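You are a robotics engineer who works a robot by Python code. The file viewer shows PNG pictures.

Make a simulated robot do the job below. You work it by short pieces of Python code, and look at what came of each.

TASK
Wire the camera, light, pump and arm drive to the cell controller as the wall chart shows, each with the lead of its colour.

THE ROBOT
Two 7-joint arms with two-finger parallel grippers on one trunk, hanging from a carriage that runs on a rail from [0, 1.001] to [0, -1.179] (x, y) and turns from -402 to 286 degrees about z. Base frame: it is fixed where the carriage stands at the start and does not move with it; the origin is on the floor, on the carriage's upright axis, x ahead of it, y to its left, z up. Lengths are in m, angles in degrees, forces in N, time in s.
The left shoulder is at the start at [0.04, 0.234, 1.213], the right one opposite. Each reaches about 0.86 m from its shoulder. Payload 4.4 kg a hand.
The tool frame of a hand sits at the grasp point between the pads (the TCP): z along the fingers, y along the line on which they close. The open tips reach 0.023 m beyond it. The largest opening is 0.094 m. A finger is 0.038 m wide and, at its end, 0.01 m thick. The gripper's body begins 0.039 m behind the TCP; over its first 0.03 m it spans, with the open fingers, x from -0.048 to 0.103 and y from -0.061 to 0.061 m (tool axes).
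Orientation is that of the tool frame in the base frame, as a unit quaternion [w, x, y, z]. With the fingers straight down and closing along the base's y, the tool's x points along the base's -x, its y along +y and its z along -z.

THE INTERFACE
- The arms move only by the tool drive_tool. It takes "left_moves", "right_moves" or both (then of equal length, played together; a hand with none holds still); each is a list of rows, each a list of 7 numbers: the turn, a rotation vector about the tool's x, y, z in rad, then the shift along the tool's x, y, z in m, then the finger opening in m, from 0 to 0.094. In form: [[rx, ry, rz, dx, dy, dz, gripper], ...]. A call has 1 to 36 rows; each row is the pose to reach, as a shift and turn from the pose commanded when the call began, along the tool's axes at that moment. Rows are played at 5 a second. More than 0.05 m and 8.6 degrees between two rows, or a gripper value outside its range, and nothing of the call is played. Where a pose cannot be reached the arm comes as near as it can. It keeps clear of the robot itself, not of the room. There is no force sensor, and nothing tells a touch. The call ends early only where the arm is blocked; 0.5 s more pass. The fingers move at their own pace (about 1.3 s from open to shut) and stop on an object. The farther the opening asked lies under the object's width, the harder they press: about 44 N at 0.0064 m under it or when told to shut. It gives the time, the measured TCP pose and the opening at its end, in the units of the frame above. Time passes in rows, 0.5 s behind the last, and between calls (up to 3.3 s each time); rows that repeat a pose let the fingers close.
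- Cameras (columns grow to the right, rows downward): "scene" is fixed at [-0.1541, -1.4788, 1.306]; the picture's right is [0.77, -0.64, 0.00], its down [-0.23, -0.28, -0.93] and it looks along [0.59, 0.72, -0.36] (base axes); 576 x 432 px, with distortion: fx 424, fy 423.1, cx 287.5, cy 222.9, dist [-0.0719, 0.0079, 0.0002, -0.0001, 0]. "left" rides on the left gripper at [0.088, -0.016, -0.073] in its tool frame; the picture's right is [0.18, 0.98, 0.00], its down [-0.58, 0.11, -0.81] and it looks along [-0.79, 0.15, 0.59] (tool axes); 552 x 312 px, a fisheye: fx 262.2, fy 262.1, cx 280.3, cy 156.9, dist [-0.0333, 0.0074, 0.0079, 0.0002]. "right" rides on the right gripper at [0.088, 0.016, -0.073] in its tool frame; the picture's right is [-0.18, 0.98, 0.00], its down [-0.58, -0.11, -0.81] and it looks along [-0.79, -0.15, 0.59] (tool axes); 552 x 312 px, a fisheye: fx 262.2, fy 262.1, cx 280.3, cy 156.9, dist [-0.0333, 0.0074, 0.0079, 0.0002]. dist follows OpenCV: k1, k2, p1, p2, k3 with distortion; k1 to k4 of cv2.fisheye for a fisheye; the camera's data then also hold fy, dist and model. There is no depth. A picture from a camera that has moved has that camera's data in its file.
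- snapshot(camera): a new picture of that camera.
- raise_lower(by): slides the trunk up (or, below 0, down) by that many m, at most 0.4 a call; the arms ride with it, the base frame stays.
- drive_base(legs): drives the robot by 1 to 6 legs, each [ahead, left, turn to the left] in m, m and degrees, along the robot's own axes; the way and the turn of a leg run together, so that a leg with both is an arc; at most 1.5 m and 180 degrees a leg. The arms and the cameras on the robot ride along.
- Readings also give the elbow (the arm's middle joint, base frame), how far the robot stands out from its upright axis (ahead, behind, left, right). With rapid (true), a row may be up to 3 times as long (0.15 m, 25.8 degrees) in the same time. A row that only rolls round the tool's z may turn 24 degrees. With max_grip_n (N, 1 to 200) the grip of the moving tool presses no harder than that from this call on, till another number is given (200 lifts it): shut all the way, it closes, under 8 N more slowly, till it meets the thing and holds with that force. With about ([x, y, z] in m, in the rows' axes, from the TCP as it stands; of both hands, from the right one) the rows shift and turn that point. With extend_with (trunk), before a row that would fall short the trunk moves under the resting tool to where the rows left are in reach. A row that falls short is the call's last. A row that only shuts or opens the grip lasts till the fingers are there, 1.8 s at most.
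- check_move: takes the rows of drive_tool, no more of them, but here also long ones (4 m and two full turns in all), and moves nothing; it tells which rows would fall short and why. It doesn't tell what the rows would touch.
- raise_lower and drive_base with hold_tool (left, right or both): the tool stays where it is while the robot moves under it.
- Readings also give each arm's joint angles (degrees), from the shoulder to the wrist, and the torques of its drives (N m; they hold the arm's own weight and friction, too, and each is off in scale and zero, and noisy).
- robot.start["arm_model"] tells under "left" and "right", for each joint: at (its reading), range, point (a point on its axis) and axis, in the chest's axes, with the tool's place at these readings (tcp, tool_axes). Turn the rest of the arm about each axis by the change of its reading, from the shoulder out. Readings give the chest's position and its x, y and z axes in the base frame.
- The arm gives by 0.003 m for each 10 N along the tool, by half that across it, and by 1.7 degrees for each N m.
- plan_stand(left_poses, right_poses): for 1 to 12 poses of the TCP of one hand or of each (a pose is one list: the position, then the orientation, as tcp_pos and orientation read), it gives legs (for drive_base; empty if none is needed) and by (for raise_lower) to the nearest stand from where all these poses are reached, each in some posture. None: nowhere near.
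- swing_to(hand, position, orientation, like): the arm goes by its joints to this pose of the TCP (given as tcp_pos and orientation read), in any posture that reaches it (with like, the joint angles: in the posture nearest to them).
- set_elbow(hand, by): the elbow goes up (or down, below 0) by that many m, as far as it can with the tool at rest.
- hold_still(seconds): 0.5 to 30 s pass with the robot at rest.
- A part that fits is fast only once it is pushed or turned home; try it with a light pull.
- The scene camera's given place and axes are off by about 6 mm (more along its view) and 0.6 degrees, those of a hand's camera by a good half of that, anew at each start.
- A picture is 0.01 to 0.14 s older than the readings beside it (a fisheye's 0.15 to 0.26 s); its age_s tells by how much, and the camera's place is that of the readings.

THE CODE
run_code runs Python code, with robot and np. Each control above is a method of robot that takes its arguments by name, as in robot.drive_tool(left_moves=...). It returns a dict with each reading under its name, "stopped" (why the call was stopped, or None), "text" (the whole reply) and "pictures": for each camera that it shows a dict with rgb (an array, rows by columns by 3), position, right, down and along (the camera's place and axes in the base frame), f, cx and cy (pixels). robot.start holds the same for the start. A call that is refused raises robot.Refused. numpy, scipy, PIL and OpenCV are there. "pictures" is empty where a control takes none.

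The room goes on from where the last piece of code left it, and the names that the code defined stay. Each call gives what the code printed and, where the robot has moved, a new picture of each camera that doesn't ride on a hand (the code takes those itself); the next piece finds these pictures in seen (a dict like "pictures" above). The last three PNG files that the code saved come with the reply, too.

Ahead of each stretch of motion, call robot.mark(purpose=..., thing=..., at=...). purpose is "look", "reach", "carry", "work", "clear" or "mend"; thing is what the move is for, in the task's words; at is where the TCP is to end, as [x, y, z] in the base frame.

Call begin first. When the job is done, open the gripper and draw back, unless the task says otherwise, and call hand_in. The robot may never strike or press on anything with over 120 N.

Request:
begin()

```text
The code runs in /workdir/runs/start0.
t: 0.0
left_tcp_pos: [0.4786, -0.0442, 1.1738]
left_orientation: [0.0, 0.0, 1.0, -0.001]
left_opening: 0.094
left_joint angles: [85.8, 6.1, -64.4, 91.7, 86.2, -115.2, 83.8]
left_joint torques: [16.75, -1.13, 7.4, 2.06, 0.08, -0.04, 0.09]
left_elbow: [0.4157, 0.2465, 1.1974]
right_tcp_pos: [0.0477, -0.6226, 1.1809]
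right_orientation: [0.001, 0.0, 1.0, 0.0]
right_opening: 0.0944
right_joint angles: [103.8, 32.6, 68.0, 119.4, 72.7, 96.6, 24.7]
right_joint torques: [8.59, -2.93, -8.07, -1.33, 0.15, -0.02, -0.12]
right_elbow: [0.329, -0.459, 1.2992]
trunk travel left (down, up): [-0.35, 0.42]
robot x, y, heading: [-0.0002, 0.0016, -0.2]
stands out: [0.526, 0.094, 0.315, 0.684]
chest position: [0.0002, 0.0007, 1.213]
chest axes: [[1.0, 0.0, 0.0], [0.0, 1.0, 0.0], [0.0, 0.0, 1.0]]
at 0 s; pictures: scene
```

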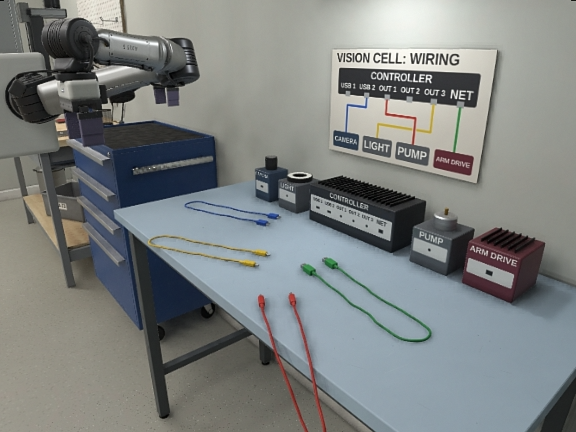

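```python
import numpy as np, cv2, json
from PIL import Image
print(robot.start.keys())
print(robot.start['text'])
print(robot.start['arm_model'])
s=robot.snapshot(camera='scene')
print(s.keys(), s['pictures']['scene'].keys())
for k,v in s['pictures']['scene'].items():
    if k!='rgb': print(k,v)
sc0=s['pictures']['scene']
Image.fromarray(sc0['rgb']).resize((1728,1296),Image.LANCZOS).save('scene3.png')
for c in ['left','right']:
    p=robot.snapshot(camera=c)['pictures'][c]
    print({k:v for k,v in p.items() if k!='rgb'})
    Image.fromarray(p['rgb']).resize((1104,624),Image.LANCZOS).save(c+'.png')
```

```text
dict_keys(['stopped', 'text', 't', 'left_tcp_pos', 'left_orientation', 'left_opening', 'left_joint angles', 'left_joint torques', 'left_elbow', 'right_tcp_pos', 'right_orientation', 'right_opening', 'right_joint angles', 'right_joint torques', 'right_elbow', 'trunk travel left (down, up)', 'robot x, y, heading', 'stands out', 'chest position', 'chest axes', 'pictures', 'arm_model'])
t: 0.0
left_tcp_pos: [0.4786, -0.0442, 1.1738]
left_orientation: [0.0, 0.0, 1.0, -0.001]
left_opening: 0.094
left_joint angles: [85.8, 6.1, -64.4, 91.7, 86.2, -115.2, 83.8]
left_joint torques: [16.75, -1.13, 7.4, 2.06, 0.08, -0.04, 0.09]
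left_elbow: [0.4157, 0.2465, 1.1974]
right_tcp_pos: [0.0477, -0.6226, 1.1809]
right_orientation: [0.001, 0.0, 1.0, 0.0]
right_opening: 0.0944
right_joint angles: [103.8, 32.6, 68.0, 119.4, 72.7, 96.6, 24.7]
right_joint torques: [8.59, -2.93, -8.07, -1.33, 0.15, -0.02, -0.12]
right_elbow: [0.329, -0.459, 1.2992]
trunk travel left (down, up): [-0.35, 0.42]
robot x, y, heading: [-0.0002, 0.0016, -0.2]
stands out: [0.526, 0.094, 0.315, 0.684]
chest position: [0.0002, 0.0007, 1.213]
chest axes: [[1.0, 0.0, 0.0], [0.0, 1.0, 0.0], [0.0, 0.0, 1.0]]
{'left': {'at': [85.78, 6.08, -64.44, 91.72, 86.18, -115.17, 83.83], 'range': [[-66.0, 170.0], [-23.0, 147.0], [-147.0, 147.0], [2.0, 144.0], [-164.0, 164.0], [-115.0, 115.0], [-172.0, 172.0]], 'point': [[0.04, 0.1614, 0.0], [0.04, 0.2343, 0.0], [0.1514, 0.2463, -0.0082], [0.4154, 0.246, -0.0141], [0.4566, 0.1547, 0.0283], [0.4781, -0.0445, 0.1224], [0.4781, -0.0445, 0.0674]], 'axis': [[0.0, -1.0, 0.0], [0.0735, 0.0, 0.9973], [-0.9917, -0.1059, 0.0731], [-0.0207, -0.429, -0.9031], [-0.0973, 0.8998, -0.4252], [-0.9942, -0.1074, 0.0001], [0.0001, 0.0, 1.0]], 'slides': [False, False, False, False, False, False, False], 'tcp': [0.4781, -0.0444, -0.0396], 'tool_axes': [[-1.0, 0.0001, 0.0001], [0.0001, 1.0, 0.0], [-0.0001, 0.0, -1.0]]}, 'right': {'at': [103.81, 32.63, 67.96, 119.39, 72.7, 96.6, 24.73], 'range': [[-66.0, 170.0], [-23.0, 147.0], [-147.0, 147.0], [2.0, 144.0], [-164.0, 164.0], [-115.0, 115.0], [-172.0, 172.0]], 'point': [[0.04, -0.1614, 0.0], [0.04, -0.2344, 0.0], [0.1319, -0.2949, 0.0226], [0.3283, -0.4607, 0.083], [0.2478, -0.5306, 0.1042], [0.0481, -0.6226, 0.1296], [0.0481, -0.6226, 0.0746]], 'axis': [[0.0, -1.0, 0.0], [0.2387, 0.0, -0.9711], [0.8179, -0.5392, 0.201], [0.0247, -0.316, -0.9484], [-0.9023, -0.4156, 0.1149],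 [0.4183, -0.9083, 0.0], [0.0, 0.0, -1.0]], 'slides': [False, False, False, False, False, False, False], 'tcp': [0.0481, -0.6226, -0.0324], 'tool_axes': [[-1.0, -0.0001, 0.0], [-0.0001, 1.0, 0.0], [0.0, 0.0, -1.0]]}}
dict_keys(['stopped', 'text', 'taken', 'pictures']) dict_keys(['position', 'right', 'down', 'along', 'f', 'cx', 'cy', 'fy', 'dist', 'model', 'age_s', 'rgb'])
position [-0.1541 -1.4788  1.306 ]
right [ 0.7703 -0.6376  0.    ]
down [-0.2313 -0.2794 -0.9319]
along [ 0.5942  0.7179 -0.3627]
f 424.0
cx 287.5
cy 222.9
fy 423.1
dist [-0.0719  0.0079  0.0002 -0.0001  0.    ]
model radial
age_s 0.091
{'position': array([ 0.391 , -0.0602,  1.245 ]), 'right': array([-1.841e-01,  9.829e-01,  4.000e-04]), 'down': array([0.5812, 0.1085, 0.8065]), 'along': array([ 0.7927,  0.1488, -0.5912]), 'f': 262.2, 'cx': 280.3, 'cy': 156.9, 'fy': 262.1, 'dist': array([-0.0333,  0.0074,  0.0079,  0.0002]), 'model': 'fisheye', 'age_s': 0.24}
{'position': array([-0.0383, -0.6056,  1.2529]), 'right': array([1.843e-01, 9.828e-01, 4.000e-04]), 'down': array([ 0.582 , -0.1094,  0.8058]), 'along': array([ 0.792 , -0.1483, -0.5922]), 'f': 262.2, 'cx': 280.3, 'cy': 156.9, 'fy': 262.1, 'dist': array([-0.0333,  0.0074,  0.0079,  0.0002]), 'model': 'fisheye', 'age_s': 0.19}
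at 0 s; pictures: scene3.png, left.png, right.png
```

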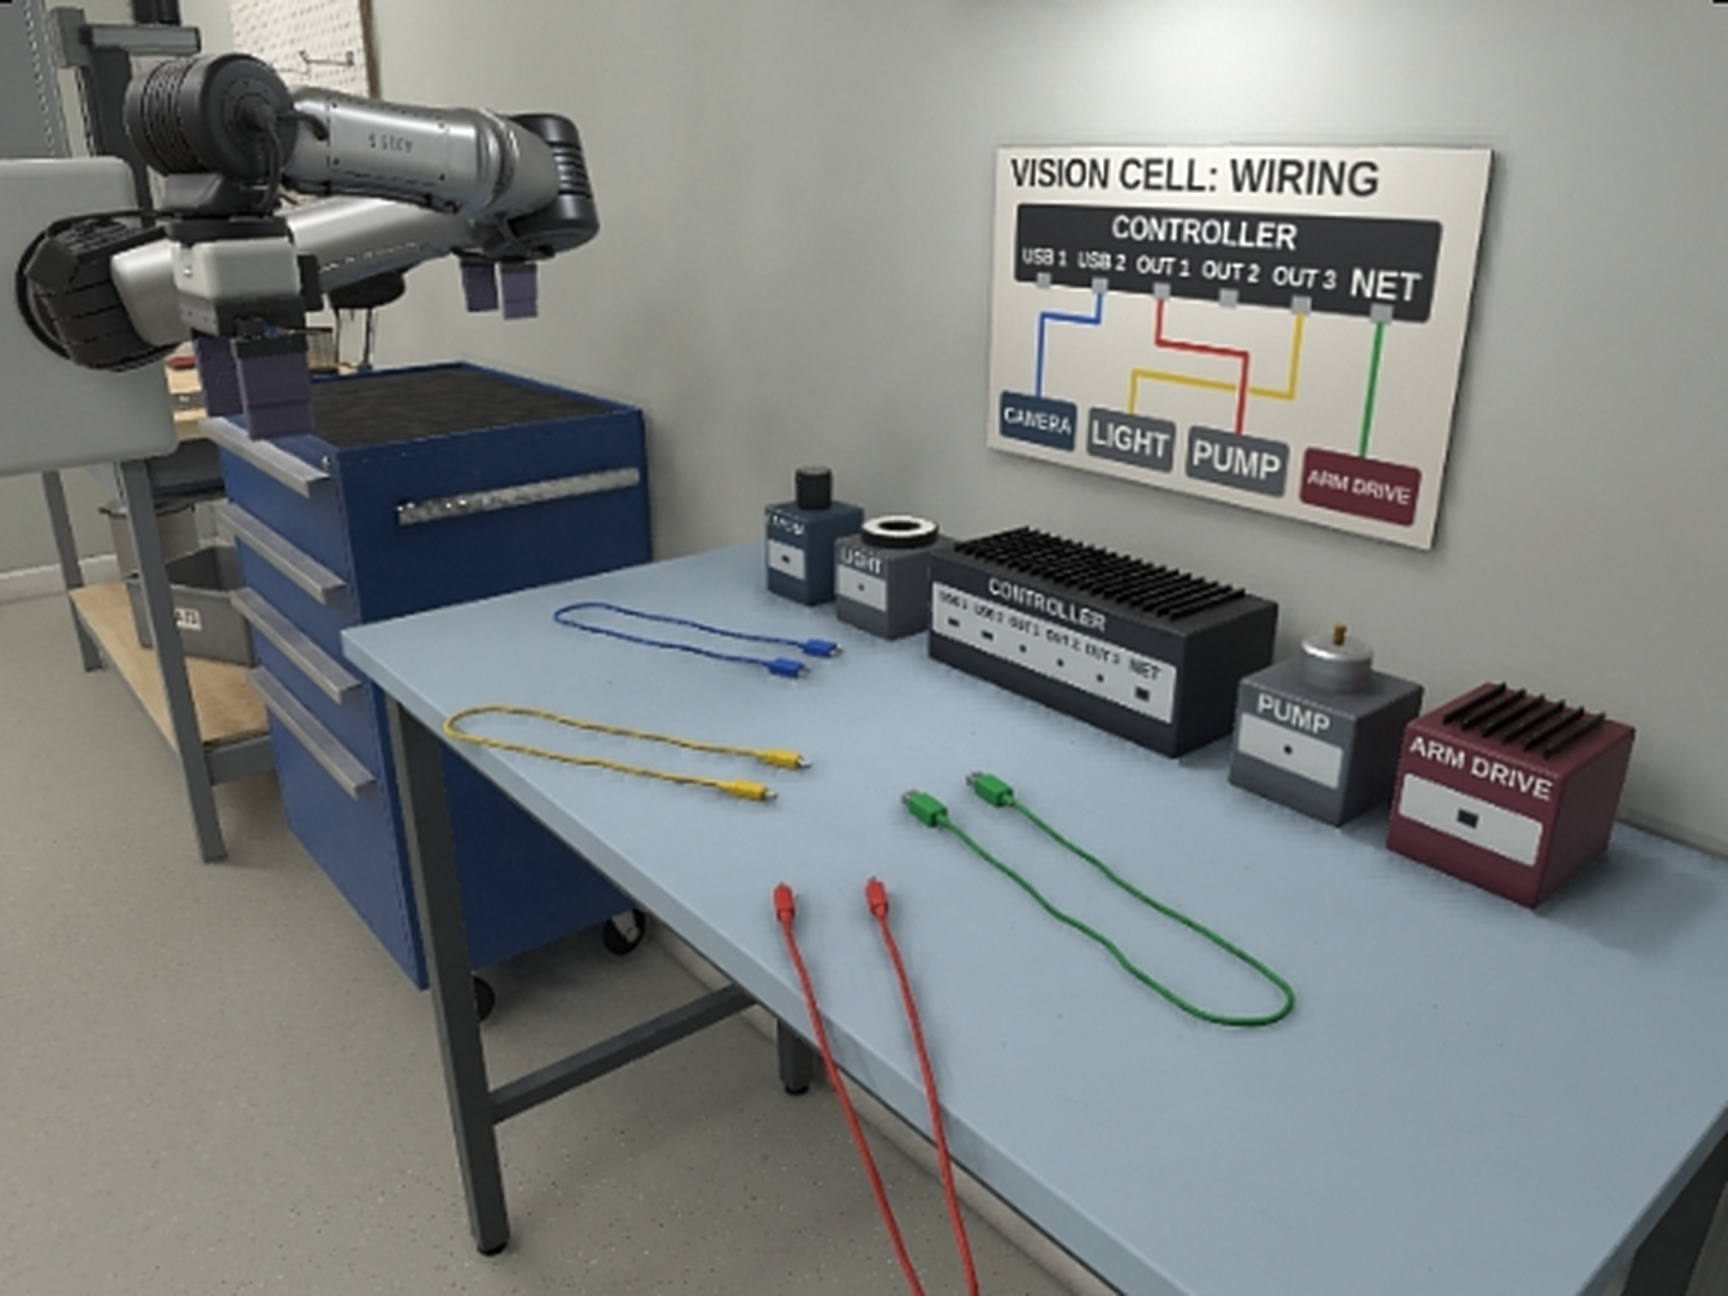

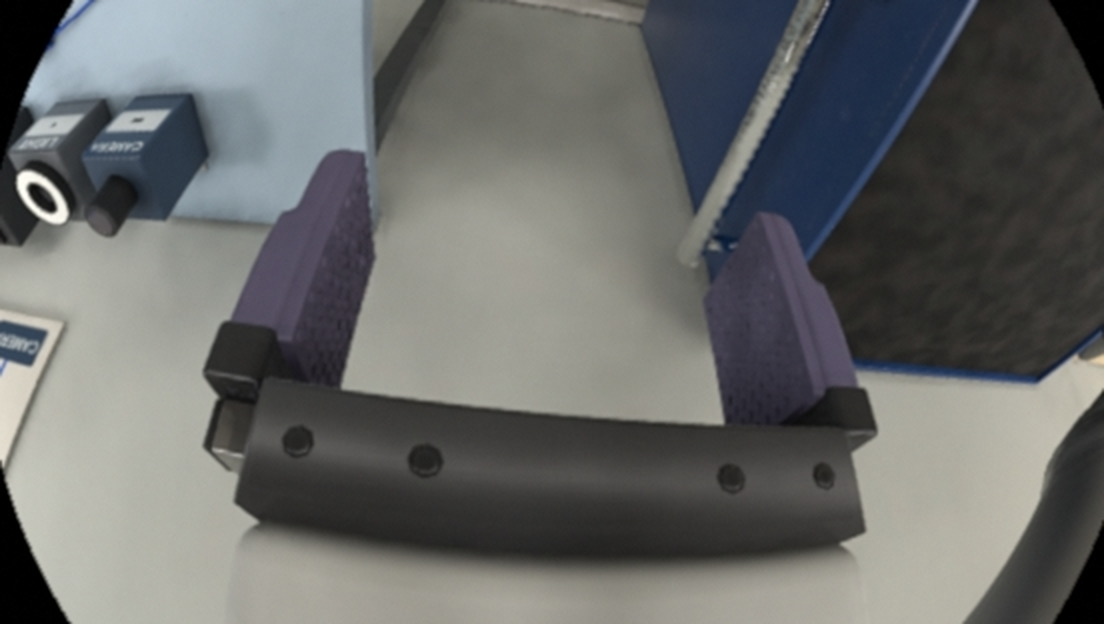

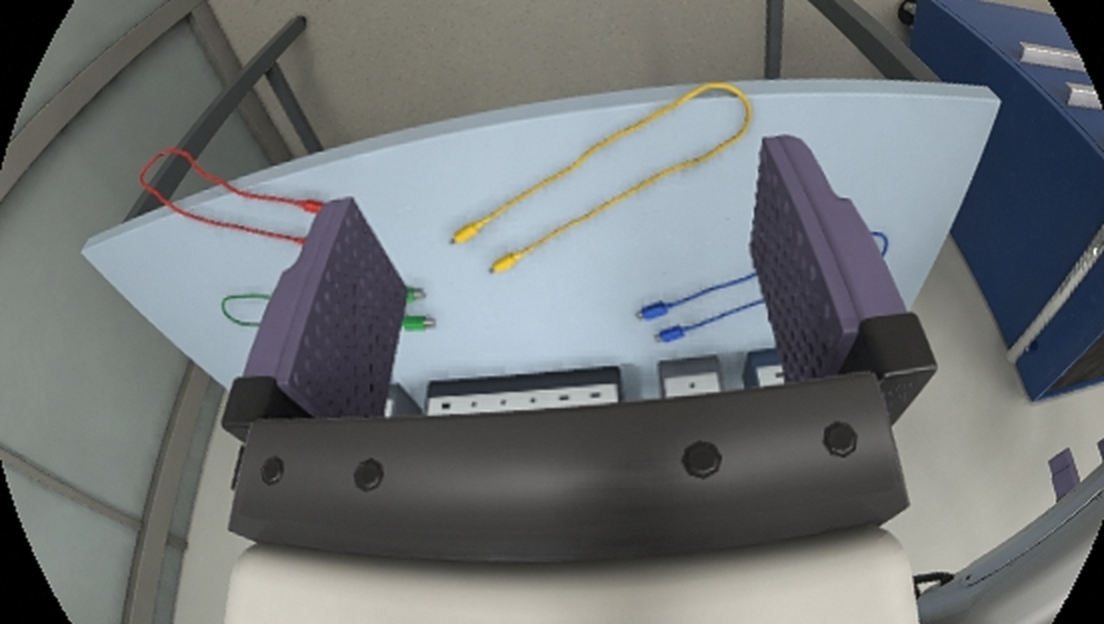

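```python
from scipy.spatial.transform import Rotation as Rot
from scipy.optimize import least_squares
def camR(p): return np.array([p['right'],p['down'],p['along']],float)
def ray(p,uv):
    uv=np.array(uv,float).reshape(-1,1,2)
    K=np.array([[p['f'],0,p['cx']],[0,p['fy'],p['cy']],[0,0,1.]])
    if p['model']=='fisheye':
        x=(uv[:,0,0]-p['cx'])/p['f']; y=(uv[:,0,1]-p['cy'])/p['fy']
        td=np.hypot(x,y); k=p['dist']; th=td.copy()
        for i in range(30):
            f=th*(1+k[0]*th**2+k[1]*th**4+k[2]*th**6+k[3]*th**8)-td
            df=1+3*k[0]*th**2+5*k[1]*th**4+7*k[2]*th**6+9*k[3]*th**8
            th=th-f/df
        s=np.sin(th)/np.maximum(td,1e-9)
        d=np.stack([x*s,y*s,np.cos(th)],1)
    else:
        n=cv2.undistortPoints(uv,K,np.array(p['dist'],float))[:,0]
        d=np.c_[n,np.ones(len(n))]; d/=np.linalg.norm(d,axis=1)[:,None]
    d=d@camR(p)
    return d[0] if len(d)==1 else d
def proj(p,X):
    X=np.array(X,float).reshape(-1,3)
    c=(X-p['position'])@camR(p).T
    if p['model']=='fisheye':
        r=np.hypot(c[:,0],c[:,1]); th=np.arctan2(r,c[:,2]); k=p['dist']
        td=th*(1+k[0]*th**2+k[1]*th**4+k[2]*th**6+k[3]*th**8)
        s=td/np.maximum(r,1e-12)
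        uv=np.c_[p['cx']+p['f']*c[:,0]*s,p['cy']+p['fy']*c[:,1]*s]
    else:
        x=c[:,0]/c[:,2]; y=c[:,1]/c[:,2]; r2=x*x+y*y; k1,k2,p1,p2,k3=p['dist']
        g=1+k1*r2+k2*r2**2+k3*r2**3
        uv=np.c_[p['cx']+p['f']*(x*g+2*p1*x*y+p2*(r2+2*x*x)),p['cy']+p['fy']*(y*g+p1*(r2+2*y*y)+2*p2*x*y)]
    return uv[0] if len(uv)==1 else uv
def tri(obs):
    A=np.zeros((3,3));b=np.zeros(3)
    for p,uv in obs:
        d=ray(p,uv);M=np.eye(3)-np.outer(d,d);A+=M;b+=M@p['position']
    X=np.linalg.solve(A,b)
    return X,[np.round(proj(p,X)-uv,1) for p,uv in obs]
def onz(p,uv,z):
    d=ray(p,uv); return p['position']+d*(z-p['position'][2])/d[2]
def onx(p,uv,x):
    d=ray(p,uv); return p['position']+d*(x-p['position'][0])/d[0]
def snap(c,n=4):
    ps=[robot.snapshot(camera=c)['pictures'][c] for i in range(n)]
    p=dict(ps[-1]); p['rgb']=np.clip(np.mean([q['rgb'].astype(float) for q in ps],0)+.5,0,255).astype(np.uint8)
    return p
from PIL import ImageDraw
def crop(p,box,s,name,marks=[],grid=10):
    x0,y0,x1,y1=box
    im=Image.fromarray(p['rgb']).crop(box).resize(((x1-x0)*s,(y1-y0)*s),Image.BICUBIC)
    d=ImageDraw.Draw(im)
    if grid:
        for x in range((x0+grid-1)//grid*grid,x1,grid):
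            X=(x-x0+.5)*s; d.line([(X,0),(X,8)],fill=(255,255,0)); d.text((X+2,8),str(x),fill=(255,255,0))
        for y in range((y0+grid-1)//grid*grid,y1,grid):
            Y=(y-y0+.5)*s; d.line([(0,Y),(8,Y)],fill=(255,255,0)); d.text((10,Y-4),str(y),fill=(255,255,0))
    for m in marks:
        X=(m[0]-x0+.5)*s;Y=(m[1]-y0+.5)*s
        d.line([(X-5,Y),(X+5,Y)],fill=(255,0,255));d.line([(X,Y-5),(X,Y+5)],fill=(255,0,255))
    if name: im.save(name)
    return im
np.set_printoptions(precision=4,suppress=True,linewidth=150)
S0=snap('scene',8);L0=snap('left',8);R0=snap('right',8)
crop(S0,(240,140,560,320),5,'a.png',grid=20)
crop(R0,(130,80,410,220),6,'b.png',grid=20)
crop(S0,(130,190,360,330),7,'c.png',grid=20)
```

```text
at 0 s; pictures: a.png, b.png, c.png
```

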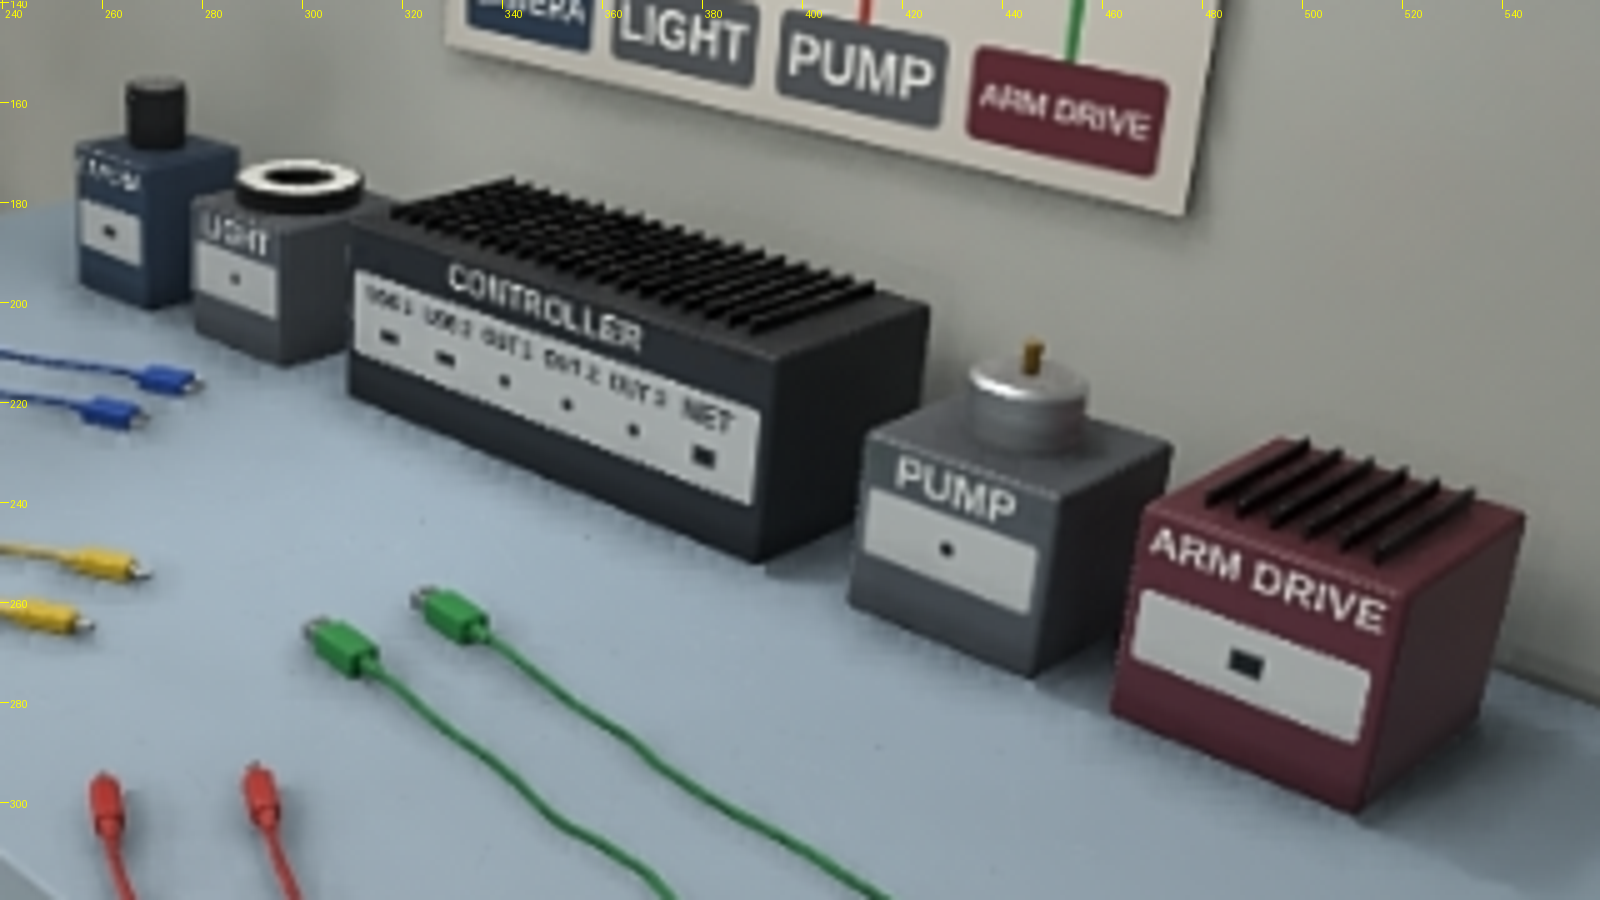

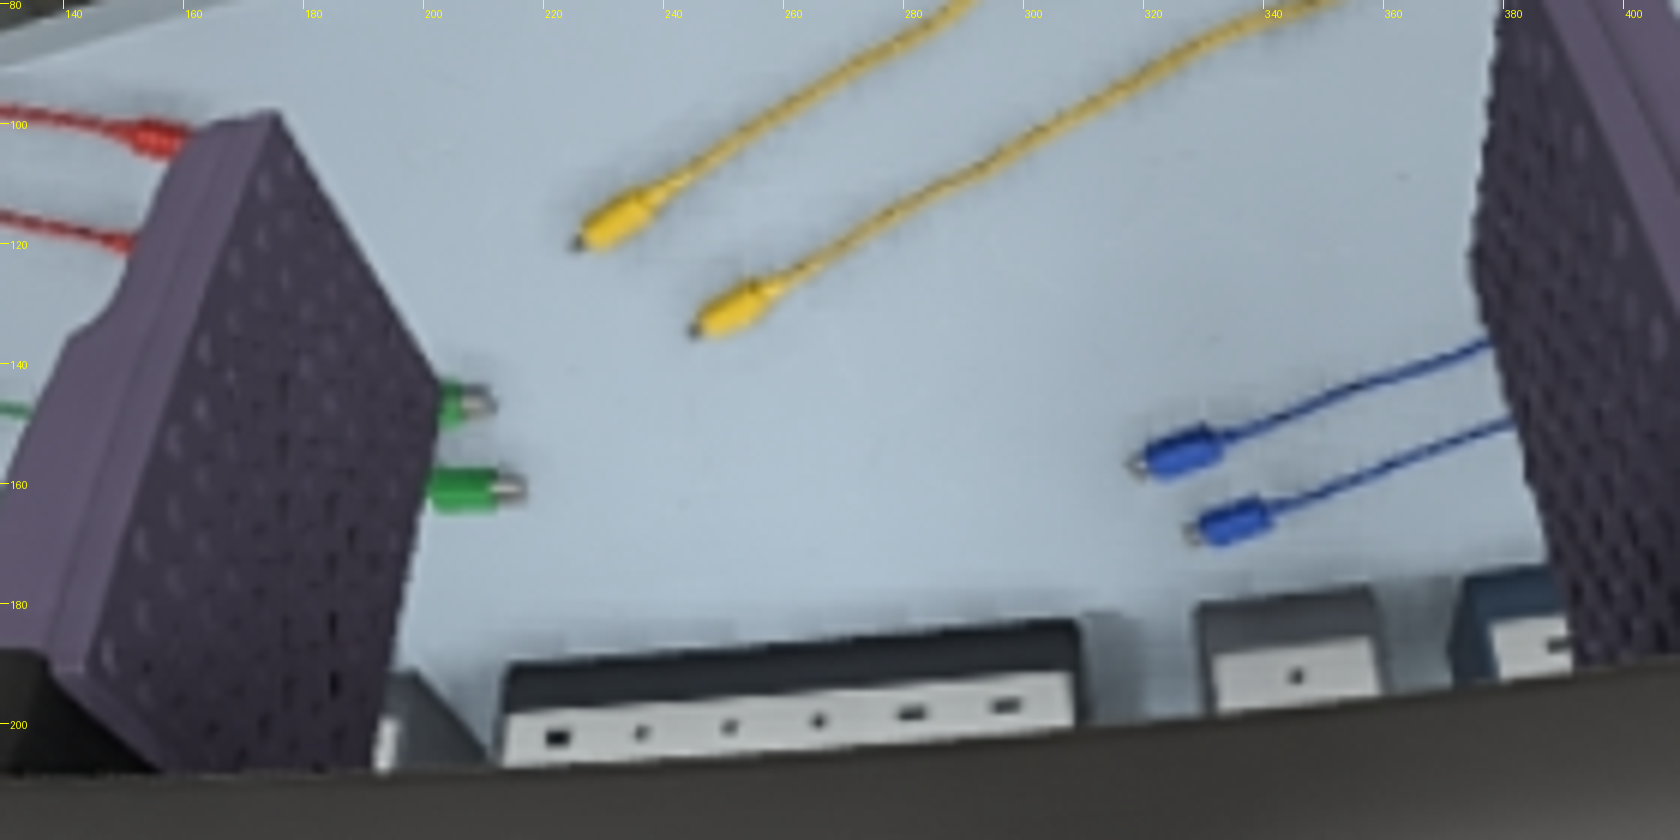

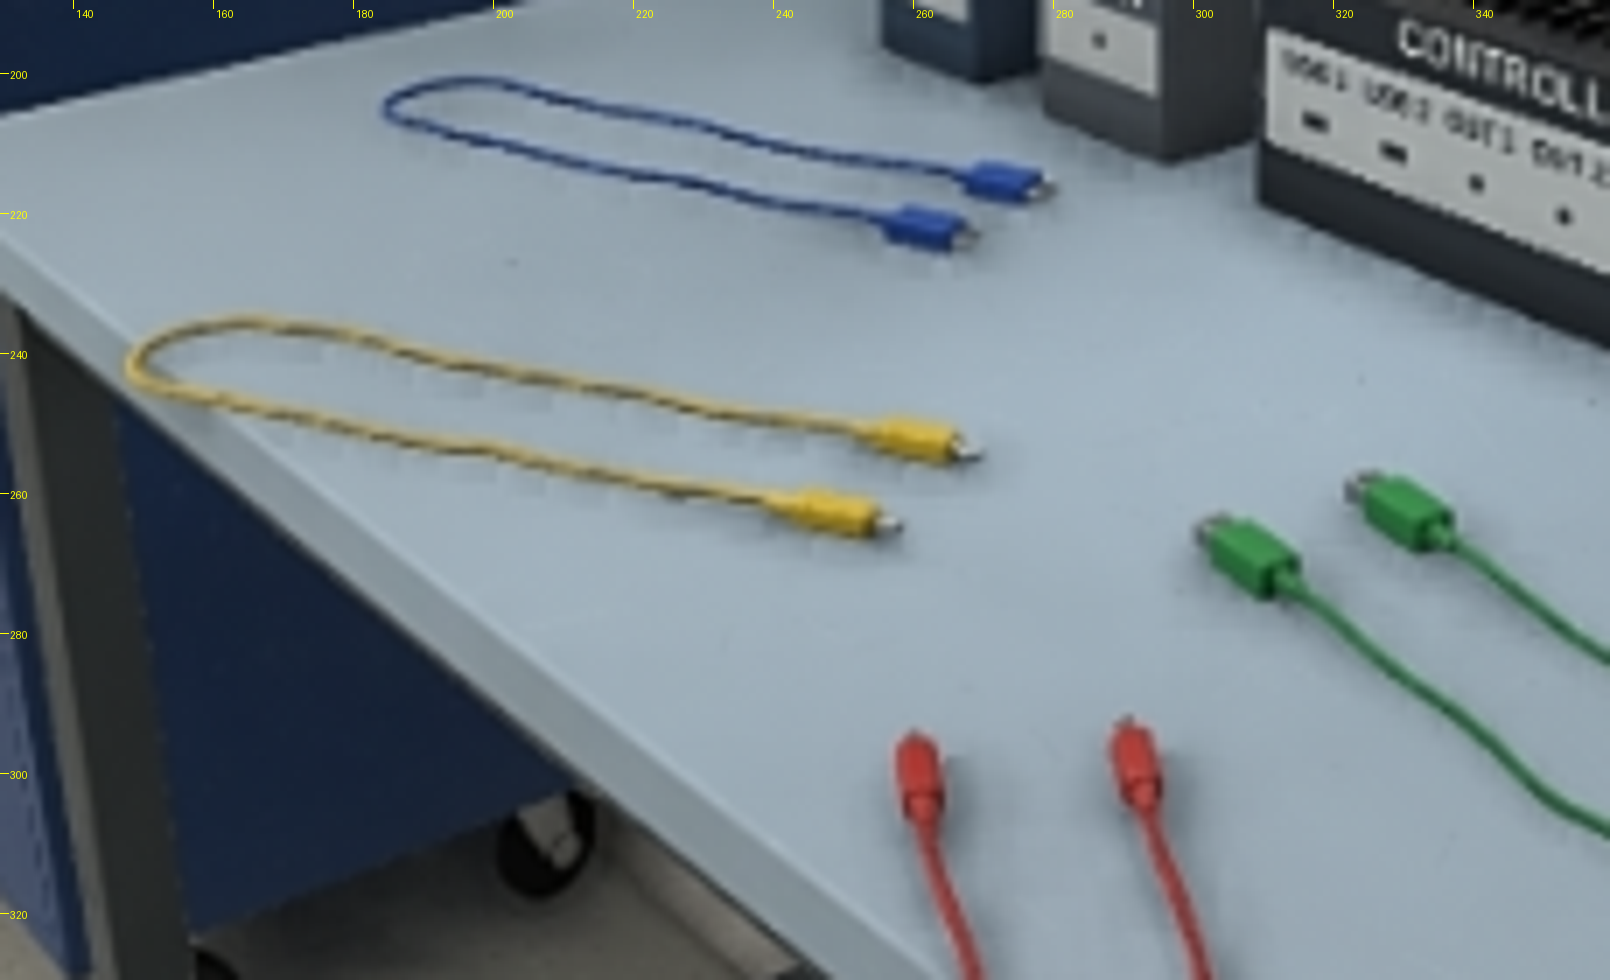

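```python
def c2(px,py,box,s): return np.array([px/s+box[0]-.5,py/s+box[1]-.5])
A=lambda x,y:c2(x,y,(240,140),5); B=lambda x,y:c2(x,y,(130,80),6); C=lambda x,y:c2(x,y,(130,190),7)
pts={'usb1':(A(389,337),B(1006,706)),'usb2':(A(445,359),B(912,713)),'out1':(A(504,381),B(819,720)),'out2':(A(567,405),B(730,727)),'out3':(A(633,430),B(642,733)),'net':(A(704,457),B(558,738)),'light':(A(235,278),B(1297,676)),
'y1':(C(830,513),B(617,221)),'y2':(C(915,440),B(733,309)),'b1':(C(925,229),B(1183,452)),'b2':(C(1003,182),B(1235,522)),
'y1tip':(C(903,528),B(571,246)),'y2tip':(C(983,455),B(689,333)),'g1tip':(C(1205,527),B(495,402)),'g2tip':(C(1355,482),B(527,489)),
'ctrlBL':(A(349,395),B(1080,619)),'ctrlBR':(A(757,563),B(510,663)),'tablecorner':(np.array([114.2,209.7]),np.array([499.5,49.5]))}
for k,(a,b) in pts.items():
    print(k,*tri([(S0,a),(R0,b)]))
```

```text
usb1 [ 0.6121 -0.6792  0.9187] [array([-0.7,  1.6]), array([0.1, 1.7])]
usb2 [ 0.6115 -0.7236  0.9182] [array([-0.7,  1.7]), array([0.1, 1.7])]
out1 [ 0.6105 -0.7682  0.9185] [array([-0.7,  1.7]), array([0.1, 1.7])]
out2 [ 0.6106 -0.8122  0.9182] [array([-0.7,  1.7]), array([0.1, 1.6])]
out3 [ 0.6096 -0.8567  0.9186] [array([-0.7,  1.7]), array([0.1, 1.5])]
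net [ 0.6094 -0.9012  0.9184] [array([-0.7,  1.7]), array([0.1, 1.5])]
light [ 0.6139 -0.5429  0.9187] [array([-0.7,  1.7]), array([0.1, 2. ])]
y1 [ 0.3143 -0.7711  0.8783] [array([-1.2,  1.6]), array([0.2, 2.2])]
y2 [ 0.3672 -0.7443  0.8777] [array([-1.2,  1.8]), array([0.2, 2.3])]
b1 [ 0.4867 -0.5878  0.8767] [array([-1. ,  1.7]), array([0.1, 2.3])]
b2 [ 0.5421 -0.567   0.8773] [array([-0.9,  1.8]), array([0.1, 2.2])]
y1tip [ 0.3263 -0.7925  0.8762] [array([-1.6,  2.1]), array([0.2, 2.8])]
y2tip [ 0.3798 -0.7649  0.8755] [array([-1.3,  1.9]), array([0.2, 2.4])]
g1tip [ 0.4014 -0.8528  0.8768] [array([-1.1,  1.8]), array([0.1, 1.9])]
g2tip [ 0.4588 -0.8616  0.8778] [array([-1. ,  1.8]), array([0.1, 1.8])]
ctrlBL [ 0.6168 -0.6423  0.8728] [array([-0.7,  1.5]), array([0.1, 1.6])]
ctrlBR [ 0.6121 -0.9348  0.8727] [array([-1. ,  2.1]), array([0.1, 1.8])]
tablecorner [ 0.2032 -0.202   0.8736] [array([-2.2,  1.4]), array([-0.4,  3.6])]
at 0 s; pictures: none, as the robot has not moved
```

```python
def xf(y): return 0.6121+(y+0.679)*0.012
def onface(p,uv,dx=0):
    X=onx(p,uv,0.612)
    for i in range(3): X=onx(p,uv,xf(X[1])+dx)
    return X
for k,uv in {'usb1':A(389,337),'net':A(704,457),'cam':A(109,231),'light':A(235,278),'pump':A(947,549),'drive':A(1246,664),'ctrlTR':A(775,358),'ctrlBR':A(757,563),'ctrlTL':A(350,220),'camTL':A(76,148),'camTR':A(148,166),'camBR':A(148,308),'lightTR':A(283,228),'lightBR':A(283,366),'pumpTR':A(1058,492),'pumpBR':A(1032,679),'pumpTL':A(866,435),'driveTL':A(1143,513),'driveTR':A(1403,595),'driveBR':A(1358,814)}.items():
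    print(k,onface(S0,uv))
print('fins',onface(S0,A(750,325),0.01),onface(S0,A(1378,550),0.01))
for k,uv in {'r1':C(920,772),'r1tip':C(913,732),'r1c':C(925,825),'r2':C(1135,757),'r2tip':C(1127,718),'r2c':C(1150,812),'g1':C(1252,556),'g1tip':C(1205,527),'g1c':C(1305,595),'g2':C(1405,512),'g2tip':C(1355,482),'g2c':C(1458,545),'b1':C(925,229),'b1tip':C(978,236),'b2':C(1003,182),'b2tip':C(1055,190),'y1':C(830,513),'y2':C(915,440)}.items():
    print(k,onz(S0,uv,0.8795))
for k,uv in {'back':(1620/3,822/3),'back2':(575,286),'front':(1170/3,1290/3),'right':(575,370),'right2':(1590/3,1290/3)}.items(): print(k,onz(S0,uv,0.875))
# finger geometry in the tool frame
def Rq(q): return Rot.from_quat([q[1],q[2],q[3],q[0]])
def qR(R): q=R.as_quat(); return [q[3],q[0],q[1],q[2]]
for h,p in (('right',R0),('left',L0)):
    R=Rq(robot.start[h+'_orientation']);t=np.array(robot.start[h+'_tcp_pos'])
    print(h,R.inv().apply(p['position']-t),R.inv().apply(camR(p)))
crop(R0,(100,50,480,230),4,'a.png',grid=20)
crop(L0,(90,60,470,240),4,'b.png',grid=20)
crop(S0,(40,40,220,160),8,'c.png',grid=20)
```

```text
usb1 [ 0.6121 -0.6817  0.9242]
net [ 0.6094 -0.9028  0.9234]
cam [ 0.6152 -0.4177  0.9251]
light [ 0.6137 -0.5465  0.9251]
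pump [ 0.6078 -1.0374  0.9233]
drive [ 0.6062 -1.1736  0.9226]
ctrlTR [ 0.609  -0.9381  0.9833]
ctrlBR [ 0.609  -0.9392  0.8808]
ctrlTL [ 0.6125 -0.6479  0.9835]
camTL [ 0.6157 -0.383   0.973 ]
camTR [ 0.6147 -0.4609  0.9766]
camBR [ 0.6147 -0.4585  0.8835]
lightTR [ 0.6132 -0.5906  0.966 ]
lightBR [ 0.6132 -0.5915  0.8818]
pumpTR [ 0.6072 -1.0844  0.9658]
pumpBR [ 0.6072 -1.0858  0.8798]
pumpTL [ 0.6084 -0.9904  0.9618]
driveTL [ 0.6068 -1.1218  0.9692]
driveTR [ 0.6055 -1.2252  0.9718]
driveBR [ 0.6055 -1.2269  0.8799]
fins [ 0.6193 -0.9152  0.991 ] [ 0.6157 -1.2097  0.9813]
r1 [ 0.2493 -0.9125  0.8795]
r1tip [ 0.2603 -0.8943  0.8795]
r1c [ 0.2347 -0.9345  0.8795]
r2 [ 0.2992 -0.9436  0.8795]
r2tip [ 0.3108 -0.9263  0.8795]
r2c [ 0.2843 -0.9673  0.8795]
g1 [ 0.4036 -0.876   0.8795]
g1tip [ 0.4055 -0.8518  0.8795]
g1c [ 0.3988 -0.9051  0.8795]
g2 [ 0.4616 -0.8847  0.8795]
g2tip [ 0.4645 -0.8588  0.8795]
g2c [ 0.4581 -0.9117  0.8795]
b1 [ 0.4925 -0.5846  0.8795]
b1tip [ 0.5041 -0.6042  0.8795]
b2 [ 0.5496 -0.5616  0.8795]
b2tip [ 0.5602 -0.5828  0.8795]
y1 [ 0.3197 -0.7682  0.8795]
y2 [ 0.373  -0.7412  0.8795]
back [ 0.7803 -1.2148  0.875 ]
back2 [ 0.7816 -1.286   0.875 ]
front [ 0.1937 -1.2601  0.875 ]
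right [ 0.4951 -1.3773  0.875 ]
right2 [ 0.327  -1.3786  0.875 ]
right [ 0.0859  0.017  -0.0722] [[-0.1843  0.9828 -0.    ]
 [-0.5836 -0.1094 -0.8046]
 [-0.7908 -0.1483  0.5938]]
left [ 0.0876 -0.0161 -0.0712] [[ 0.1841  0.9829 -0.0024]
 [-0.5812  0.1069 -0.8067]
 [-0.7927  0.15    0.5909]]
at 0 s; pictures: a.png, b.png, c.png
```

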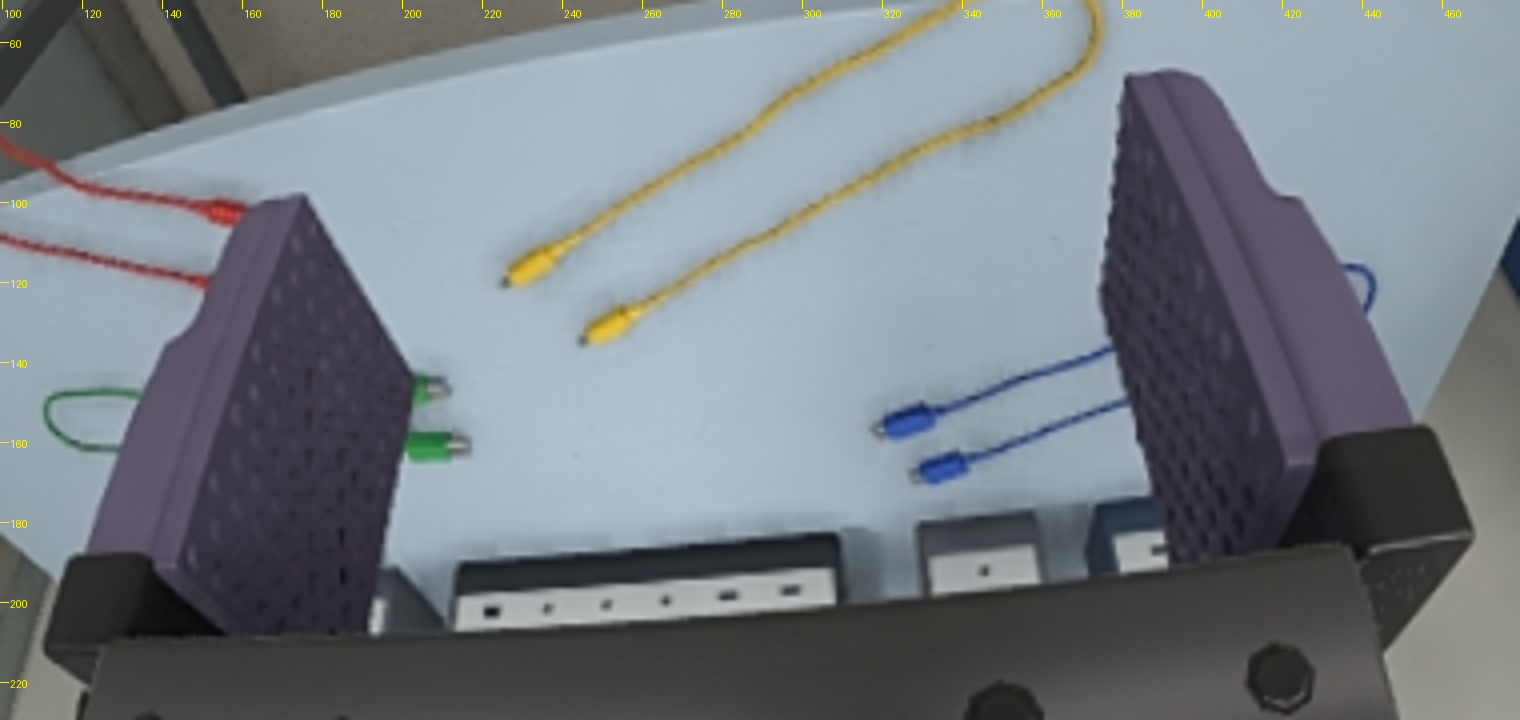

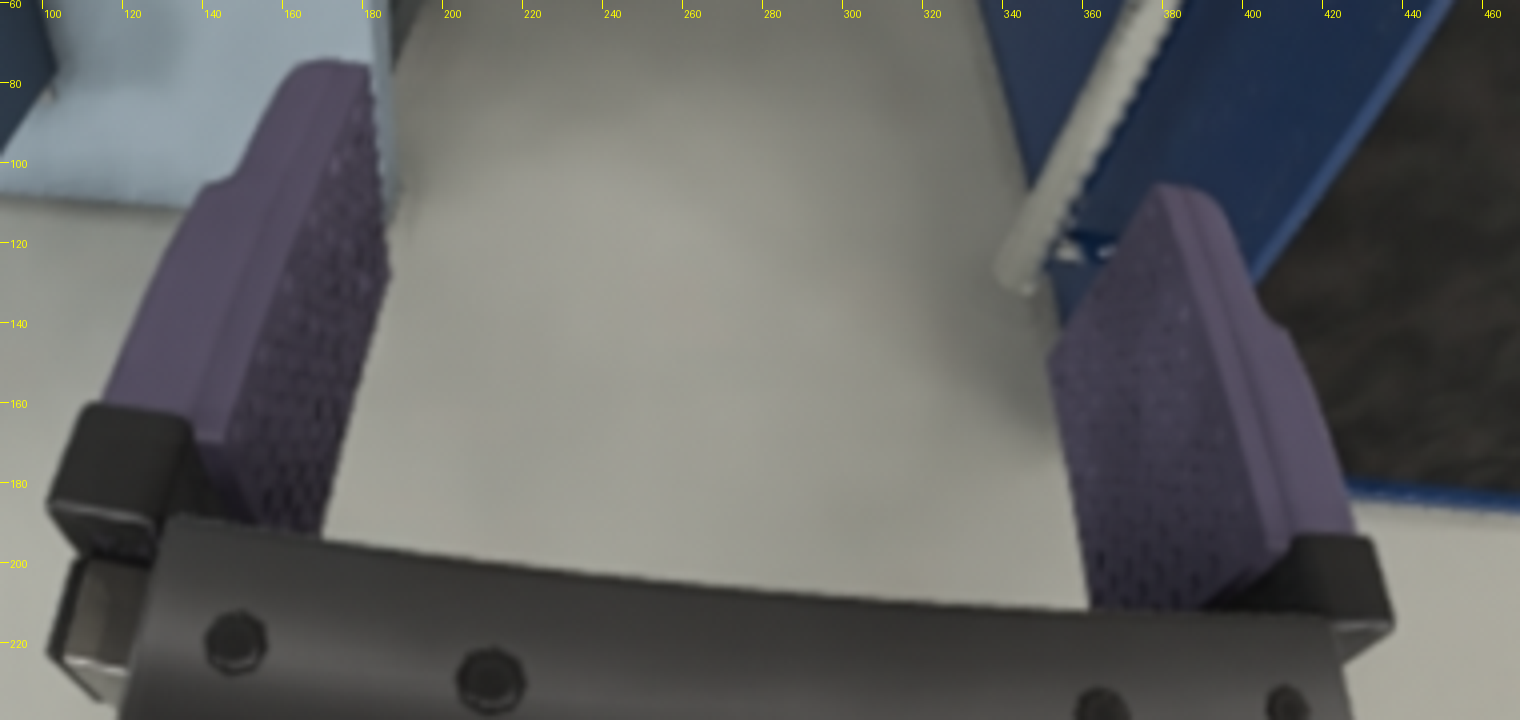

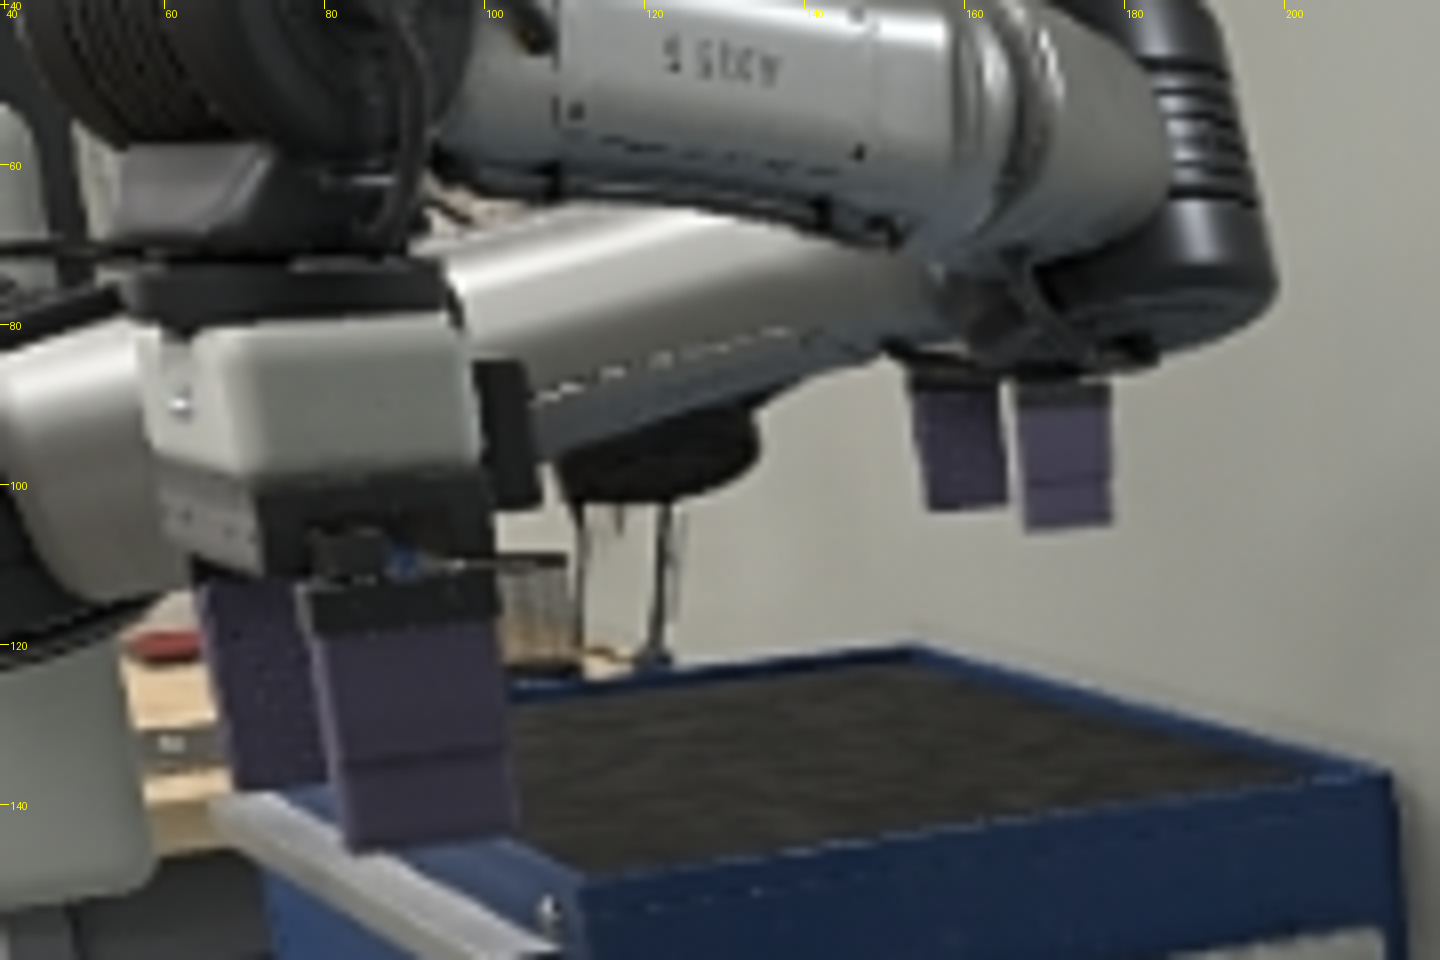

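```python
def toolcam(h,p,st):
    R=Rq(st[h+'_orientation']);t=np.array(st[h+'_tcp_pos'])
    q=dict(p); q['position']=R.inv().apply(p['position']-t); M=R.inv().apply(camR(p)); q['right'],q['down'],q['along']=M
    return q
def ony(p,uv,y):
    d=ray(p,uv); return p['position']+d*(y-p['position'][1])/d[1]
tr=toolcam('right',R0,robot.start); tl=toolcam('left',L0,robot.start)
Fr=lambda x,y:c2(x,y,(100,50),4);Fl=lambda x,y:c2(x,y,(90,60),4)
for uv,y in [(Fr(303,194),-.047),(Fr(414,374),-.047),(Fr(172,573),-.047),(Fr(1126,75),.047),(Fr(1099,290),.047),(Fr(1288,465),.047)]: print('R',ony(tr,uv,y))
for uv,y in [(Fl(370,66),-.047),(Fl(392,272),-.047),(Fl(222,442),-.047),(Fl(1157,184),.047),(Fl(1046,360),.047),(Fl(1272,552),.047)]: print('L',ony(tl,uv,y))
Rdown=Rot.from_matrix(np.array([[-1,0,0],[0,1,0],[0,0,-1.]]).T)
def ori(yaw,tilt): return Rot.from_euler('z',yaw,degrees=True)*Rot.from_euler('y',-tilt,degrees=True)*Rdown
print(ori(0,15).apply([0,0,1]))
def pose(p,yaw,tilt): return list(p)+qR(ori(yaw,tilt))
T=15
Lp=[pose([0.49,-0.585,0.90],-62,T),pose([0.545,-0.562,0.90],-62,T),pose([0.317,-0.768,0.90],-60,T),pose([0.37,-0.741,0.90],-60,T),pose([0.59,-0.417,0.94],0,T),pose([0.59,-0.545,0.94],0,T),pose([0.59,-0.724,0.94],0,T),pose([0.59,-0.857,0.94],0,T)]
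Rp=[pose([0.249,-0.912,0.90],58,T),pose([0.299,-0.944,0.90],58,T),pose([0.403,-0.876,0.90],84,T),pose([0.46,-0.885,0.90],84,T),pose([0.59,-0.768,0.94],0,T),pose([0.59,-0.901,0.94],0,T),pose([0.59,-1.037,0.94],0,T),pose([0.59,-1.173,0.94],0,T)]
print(robot.plan_stand(left_poses=Lp,right_poses=Rp)['text'])
print(robot.plan_stand(right_poses=Rp+Lp[:1]+Lp[2:3]+Lp[4:6])['text'])
print(proj(S0,[[0.0477+dx,-0.6226+dy,1.1809-.023] for dx in(-.019,.019) for dy in (-.057,.047)]),proj(S0,[[0.4786+dx,-0.0442+dy,1.1738-.023] for dx in(-.019,.019) for dy in (-.057,.047)]))
```

```text
R [ 0.0196 -0.047   0.0199]
R [-0.0159 -0.047   0.0202]
R [ 0.0196 -0.047  -0.0318]
R [0.0231 0.047  0.0142]
R [-0.0117  0.047   0.0164]
R [ 0.0231  0.047  -0.0339]
L [ 0.0162 -0.047   0.0208]
L [-0.0191 -0.047   0.0213]
L [ 0.0172 -0.047  -0.0298]
L [0.0156 0.047  0.0205]
L [-0.0216  0.047   0.0212]
L [ 0.0156  0.047  -0.0302]
[ 0.2588  0.     -0.9659]
legs: [[0.0001, -0.8999, 0.0]]
by: 0.0
legs: [[0.0, -0.5999, 0.0], [0.0, 0.0, 30.0]]
by: 0.1
[[ 79.2269 151.0335]
 [ 65.0794 143.0329]
 [100.8454 148.1141]
 [ 84.9923 140.5576]] [[166.8654 109.487 ]
 [154.4034 107.1782]
 [177.2371 108.605 ]
 [164.4102 106.3622]]
at 0 s; pictures: scene
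```

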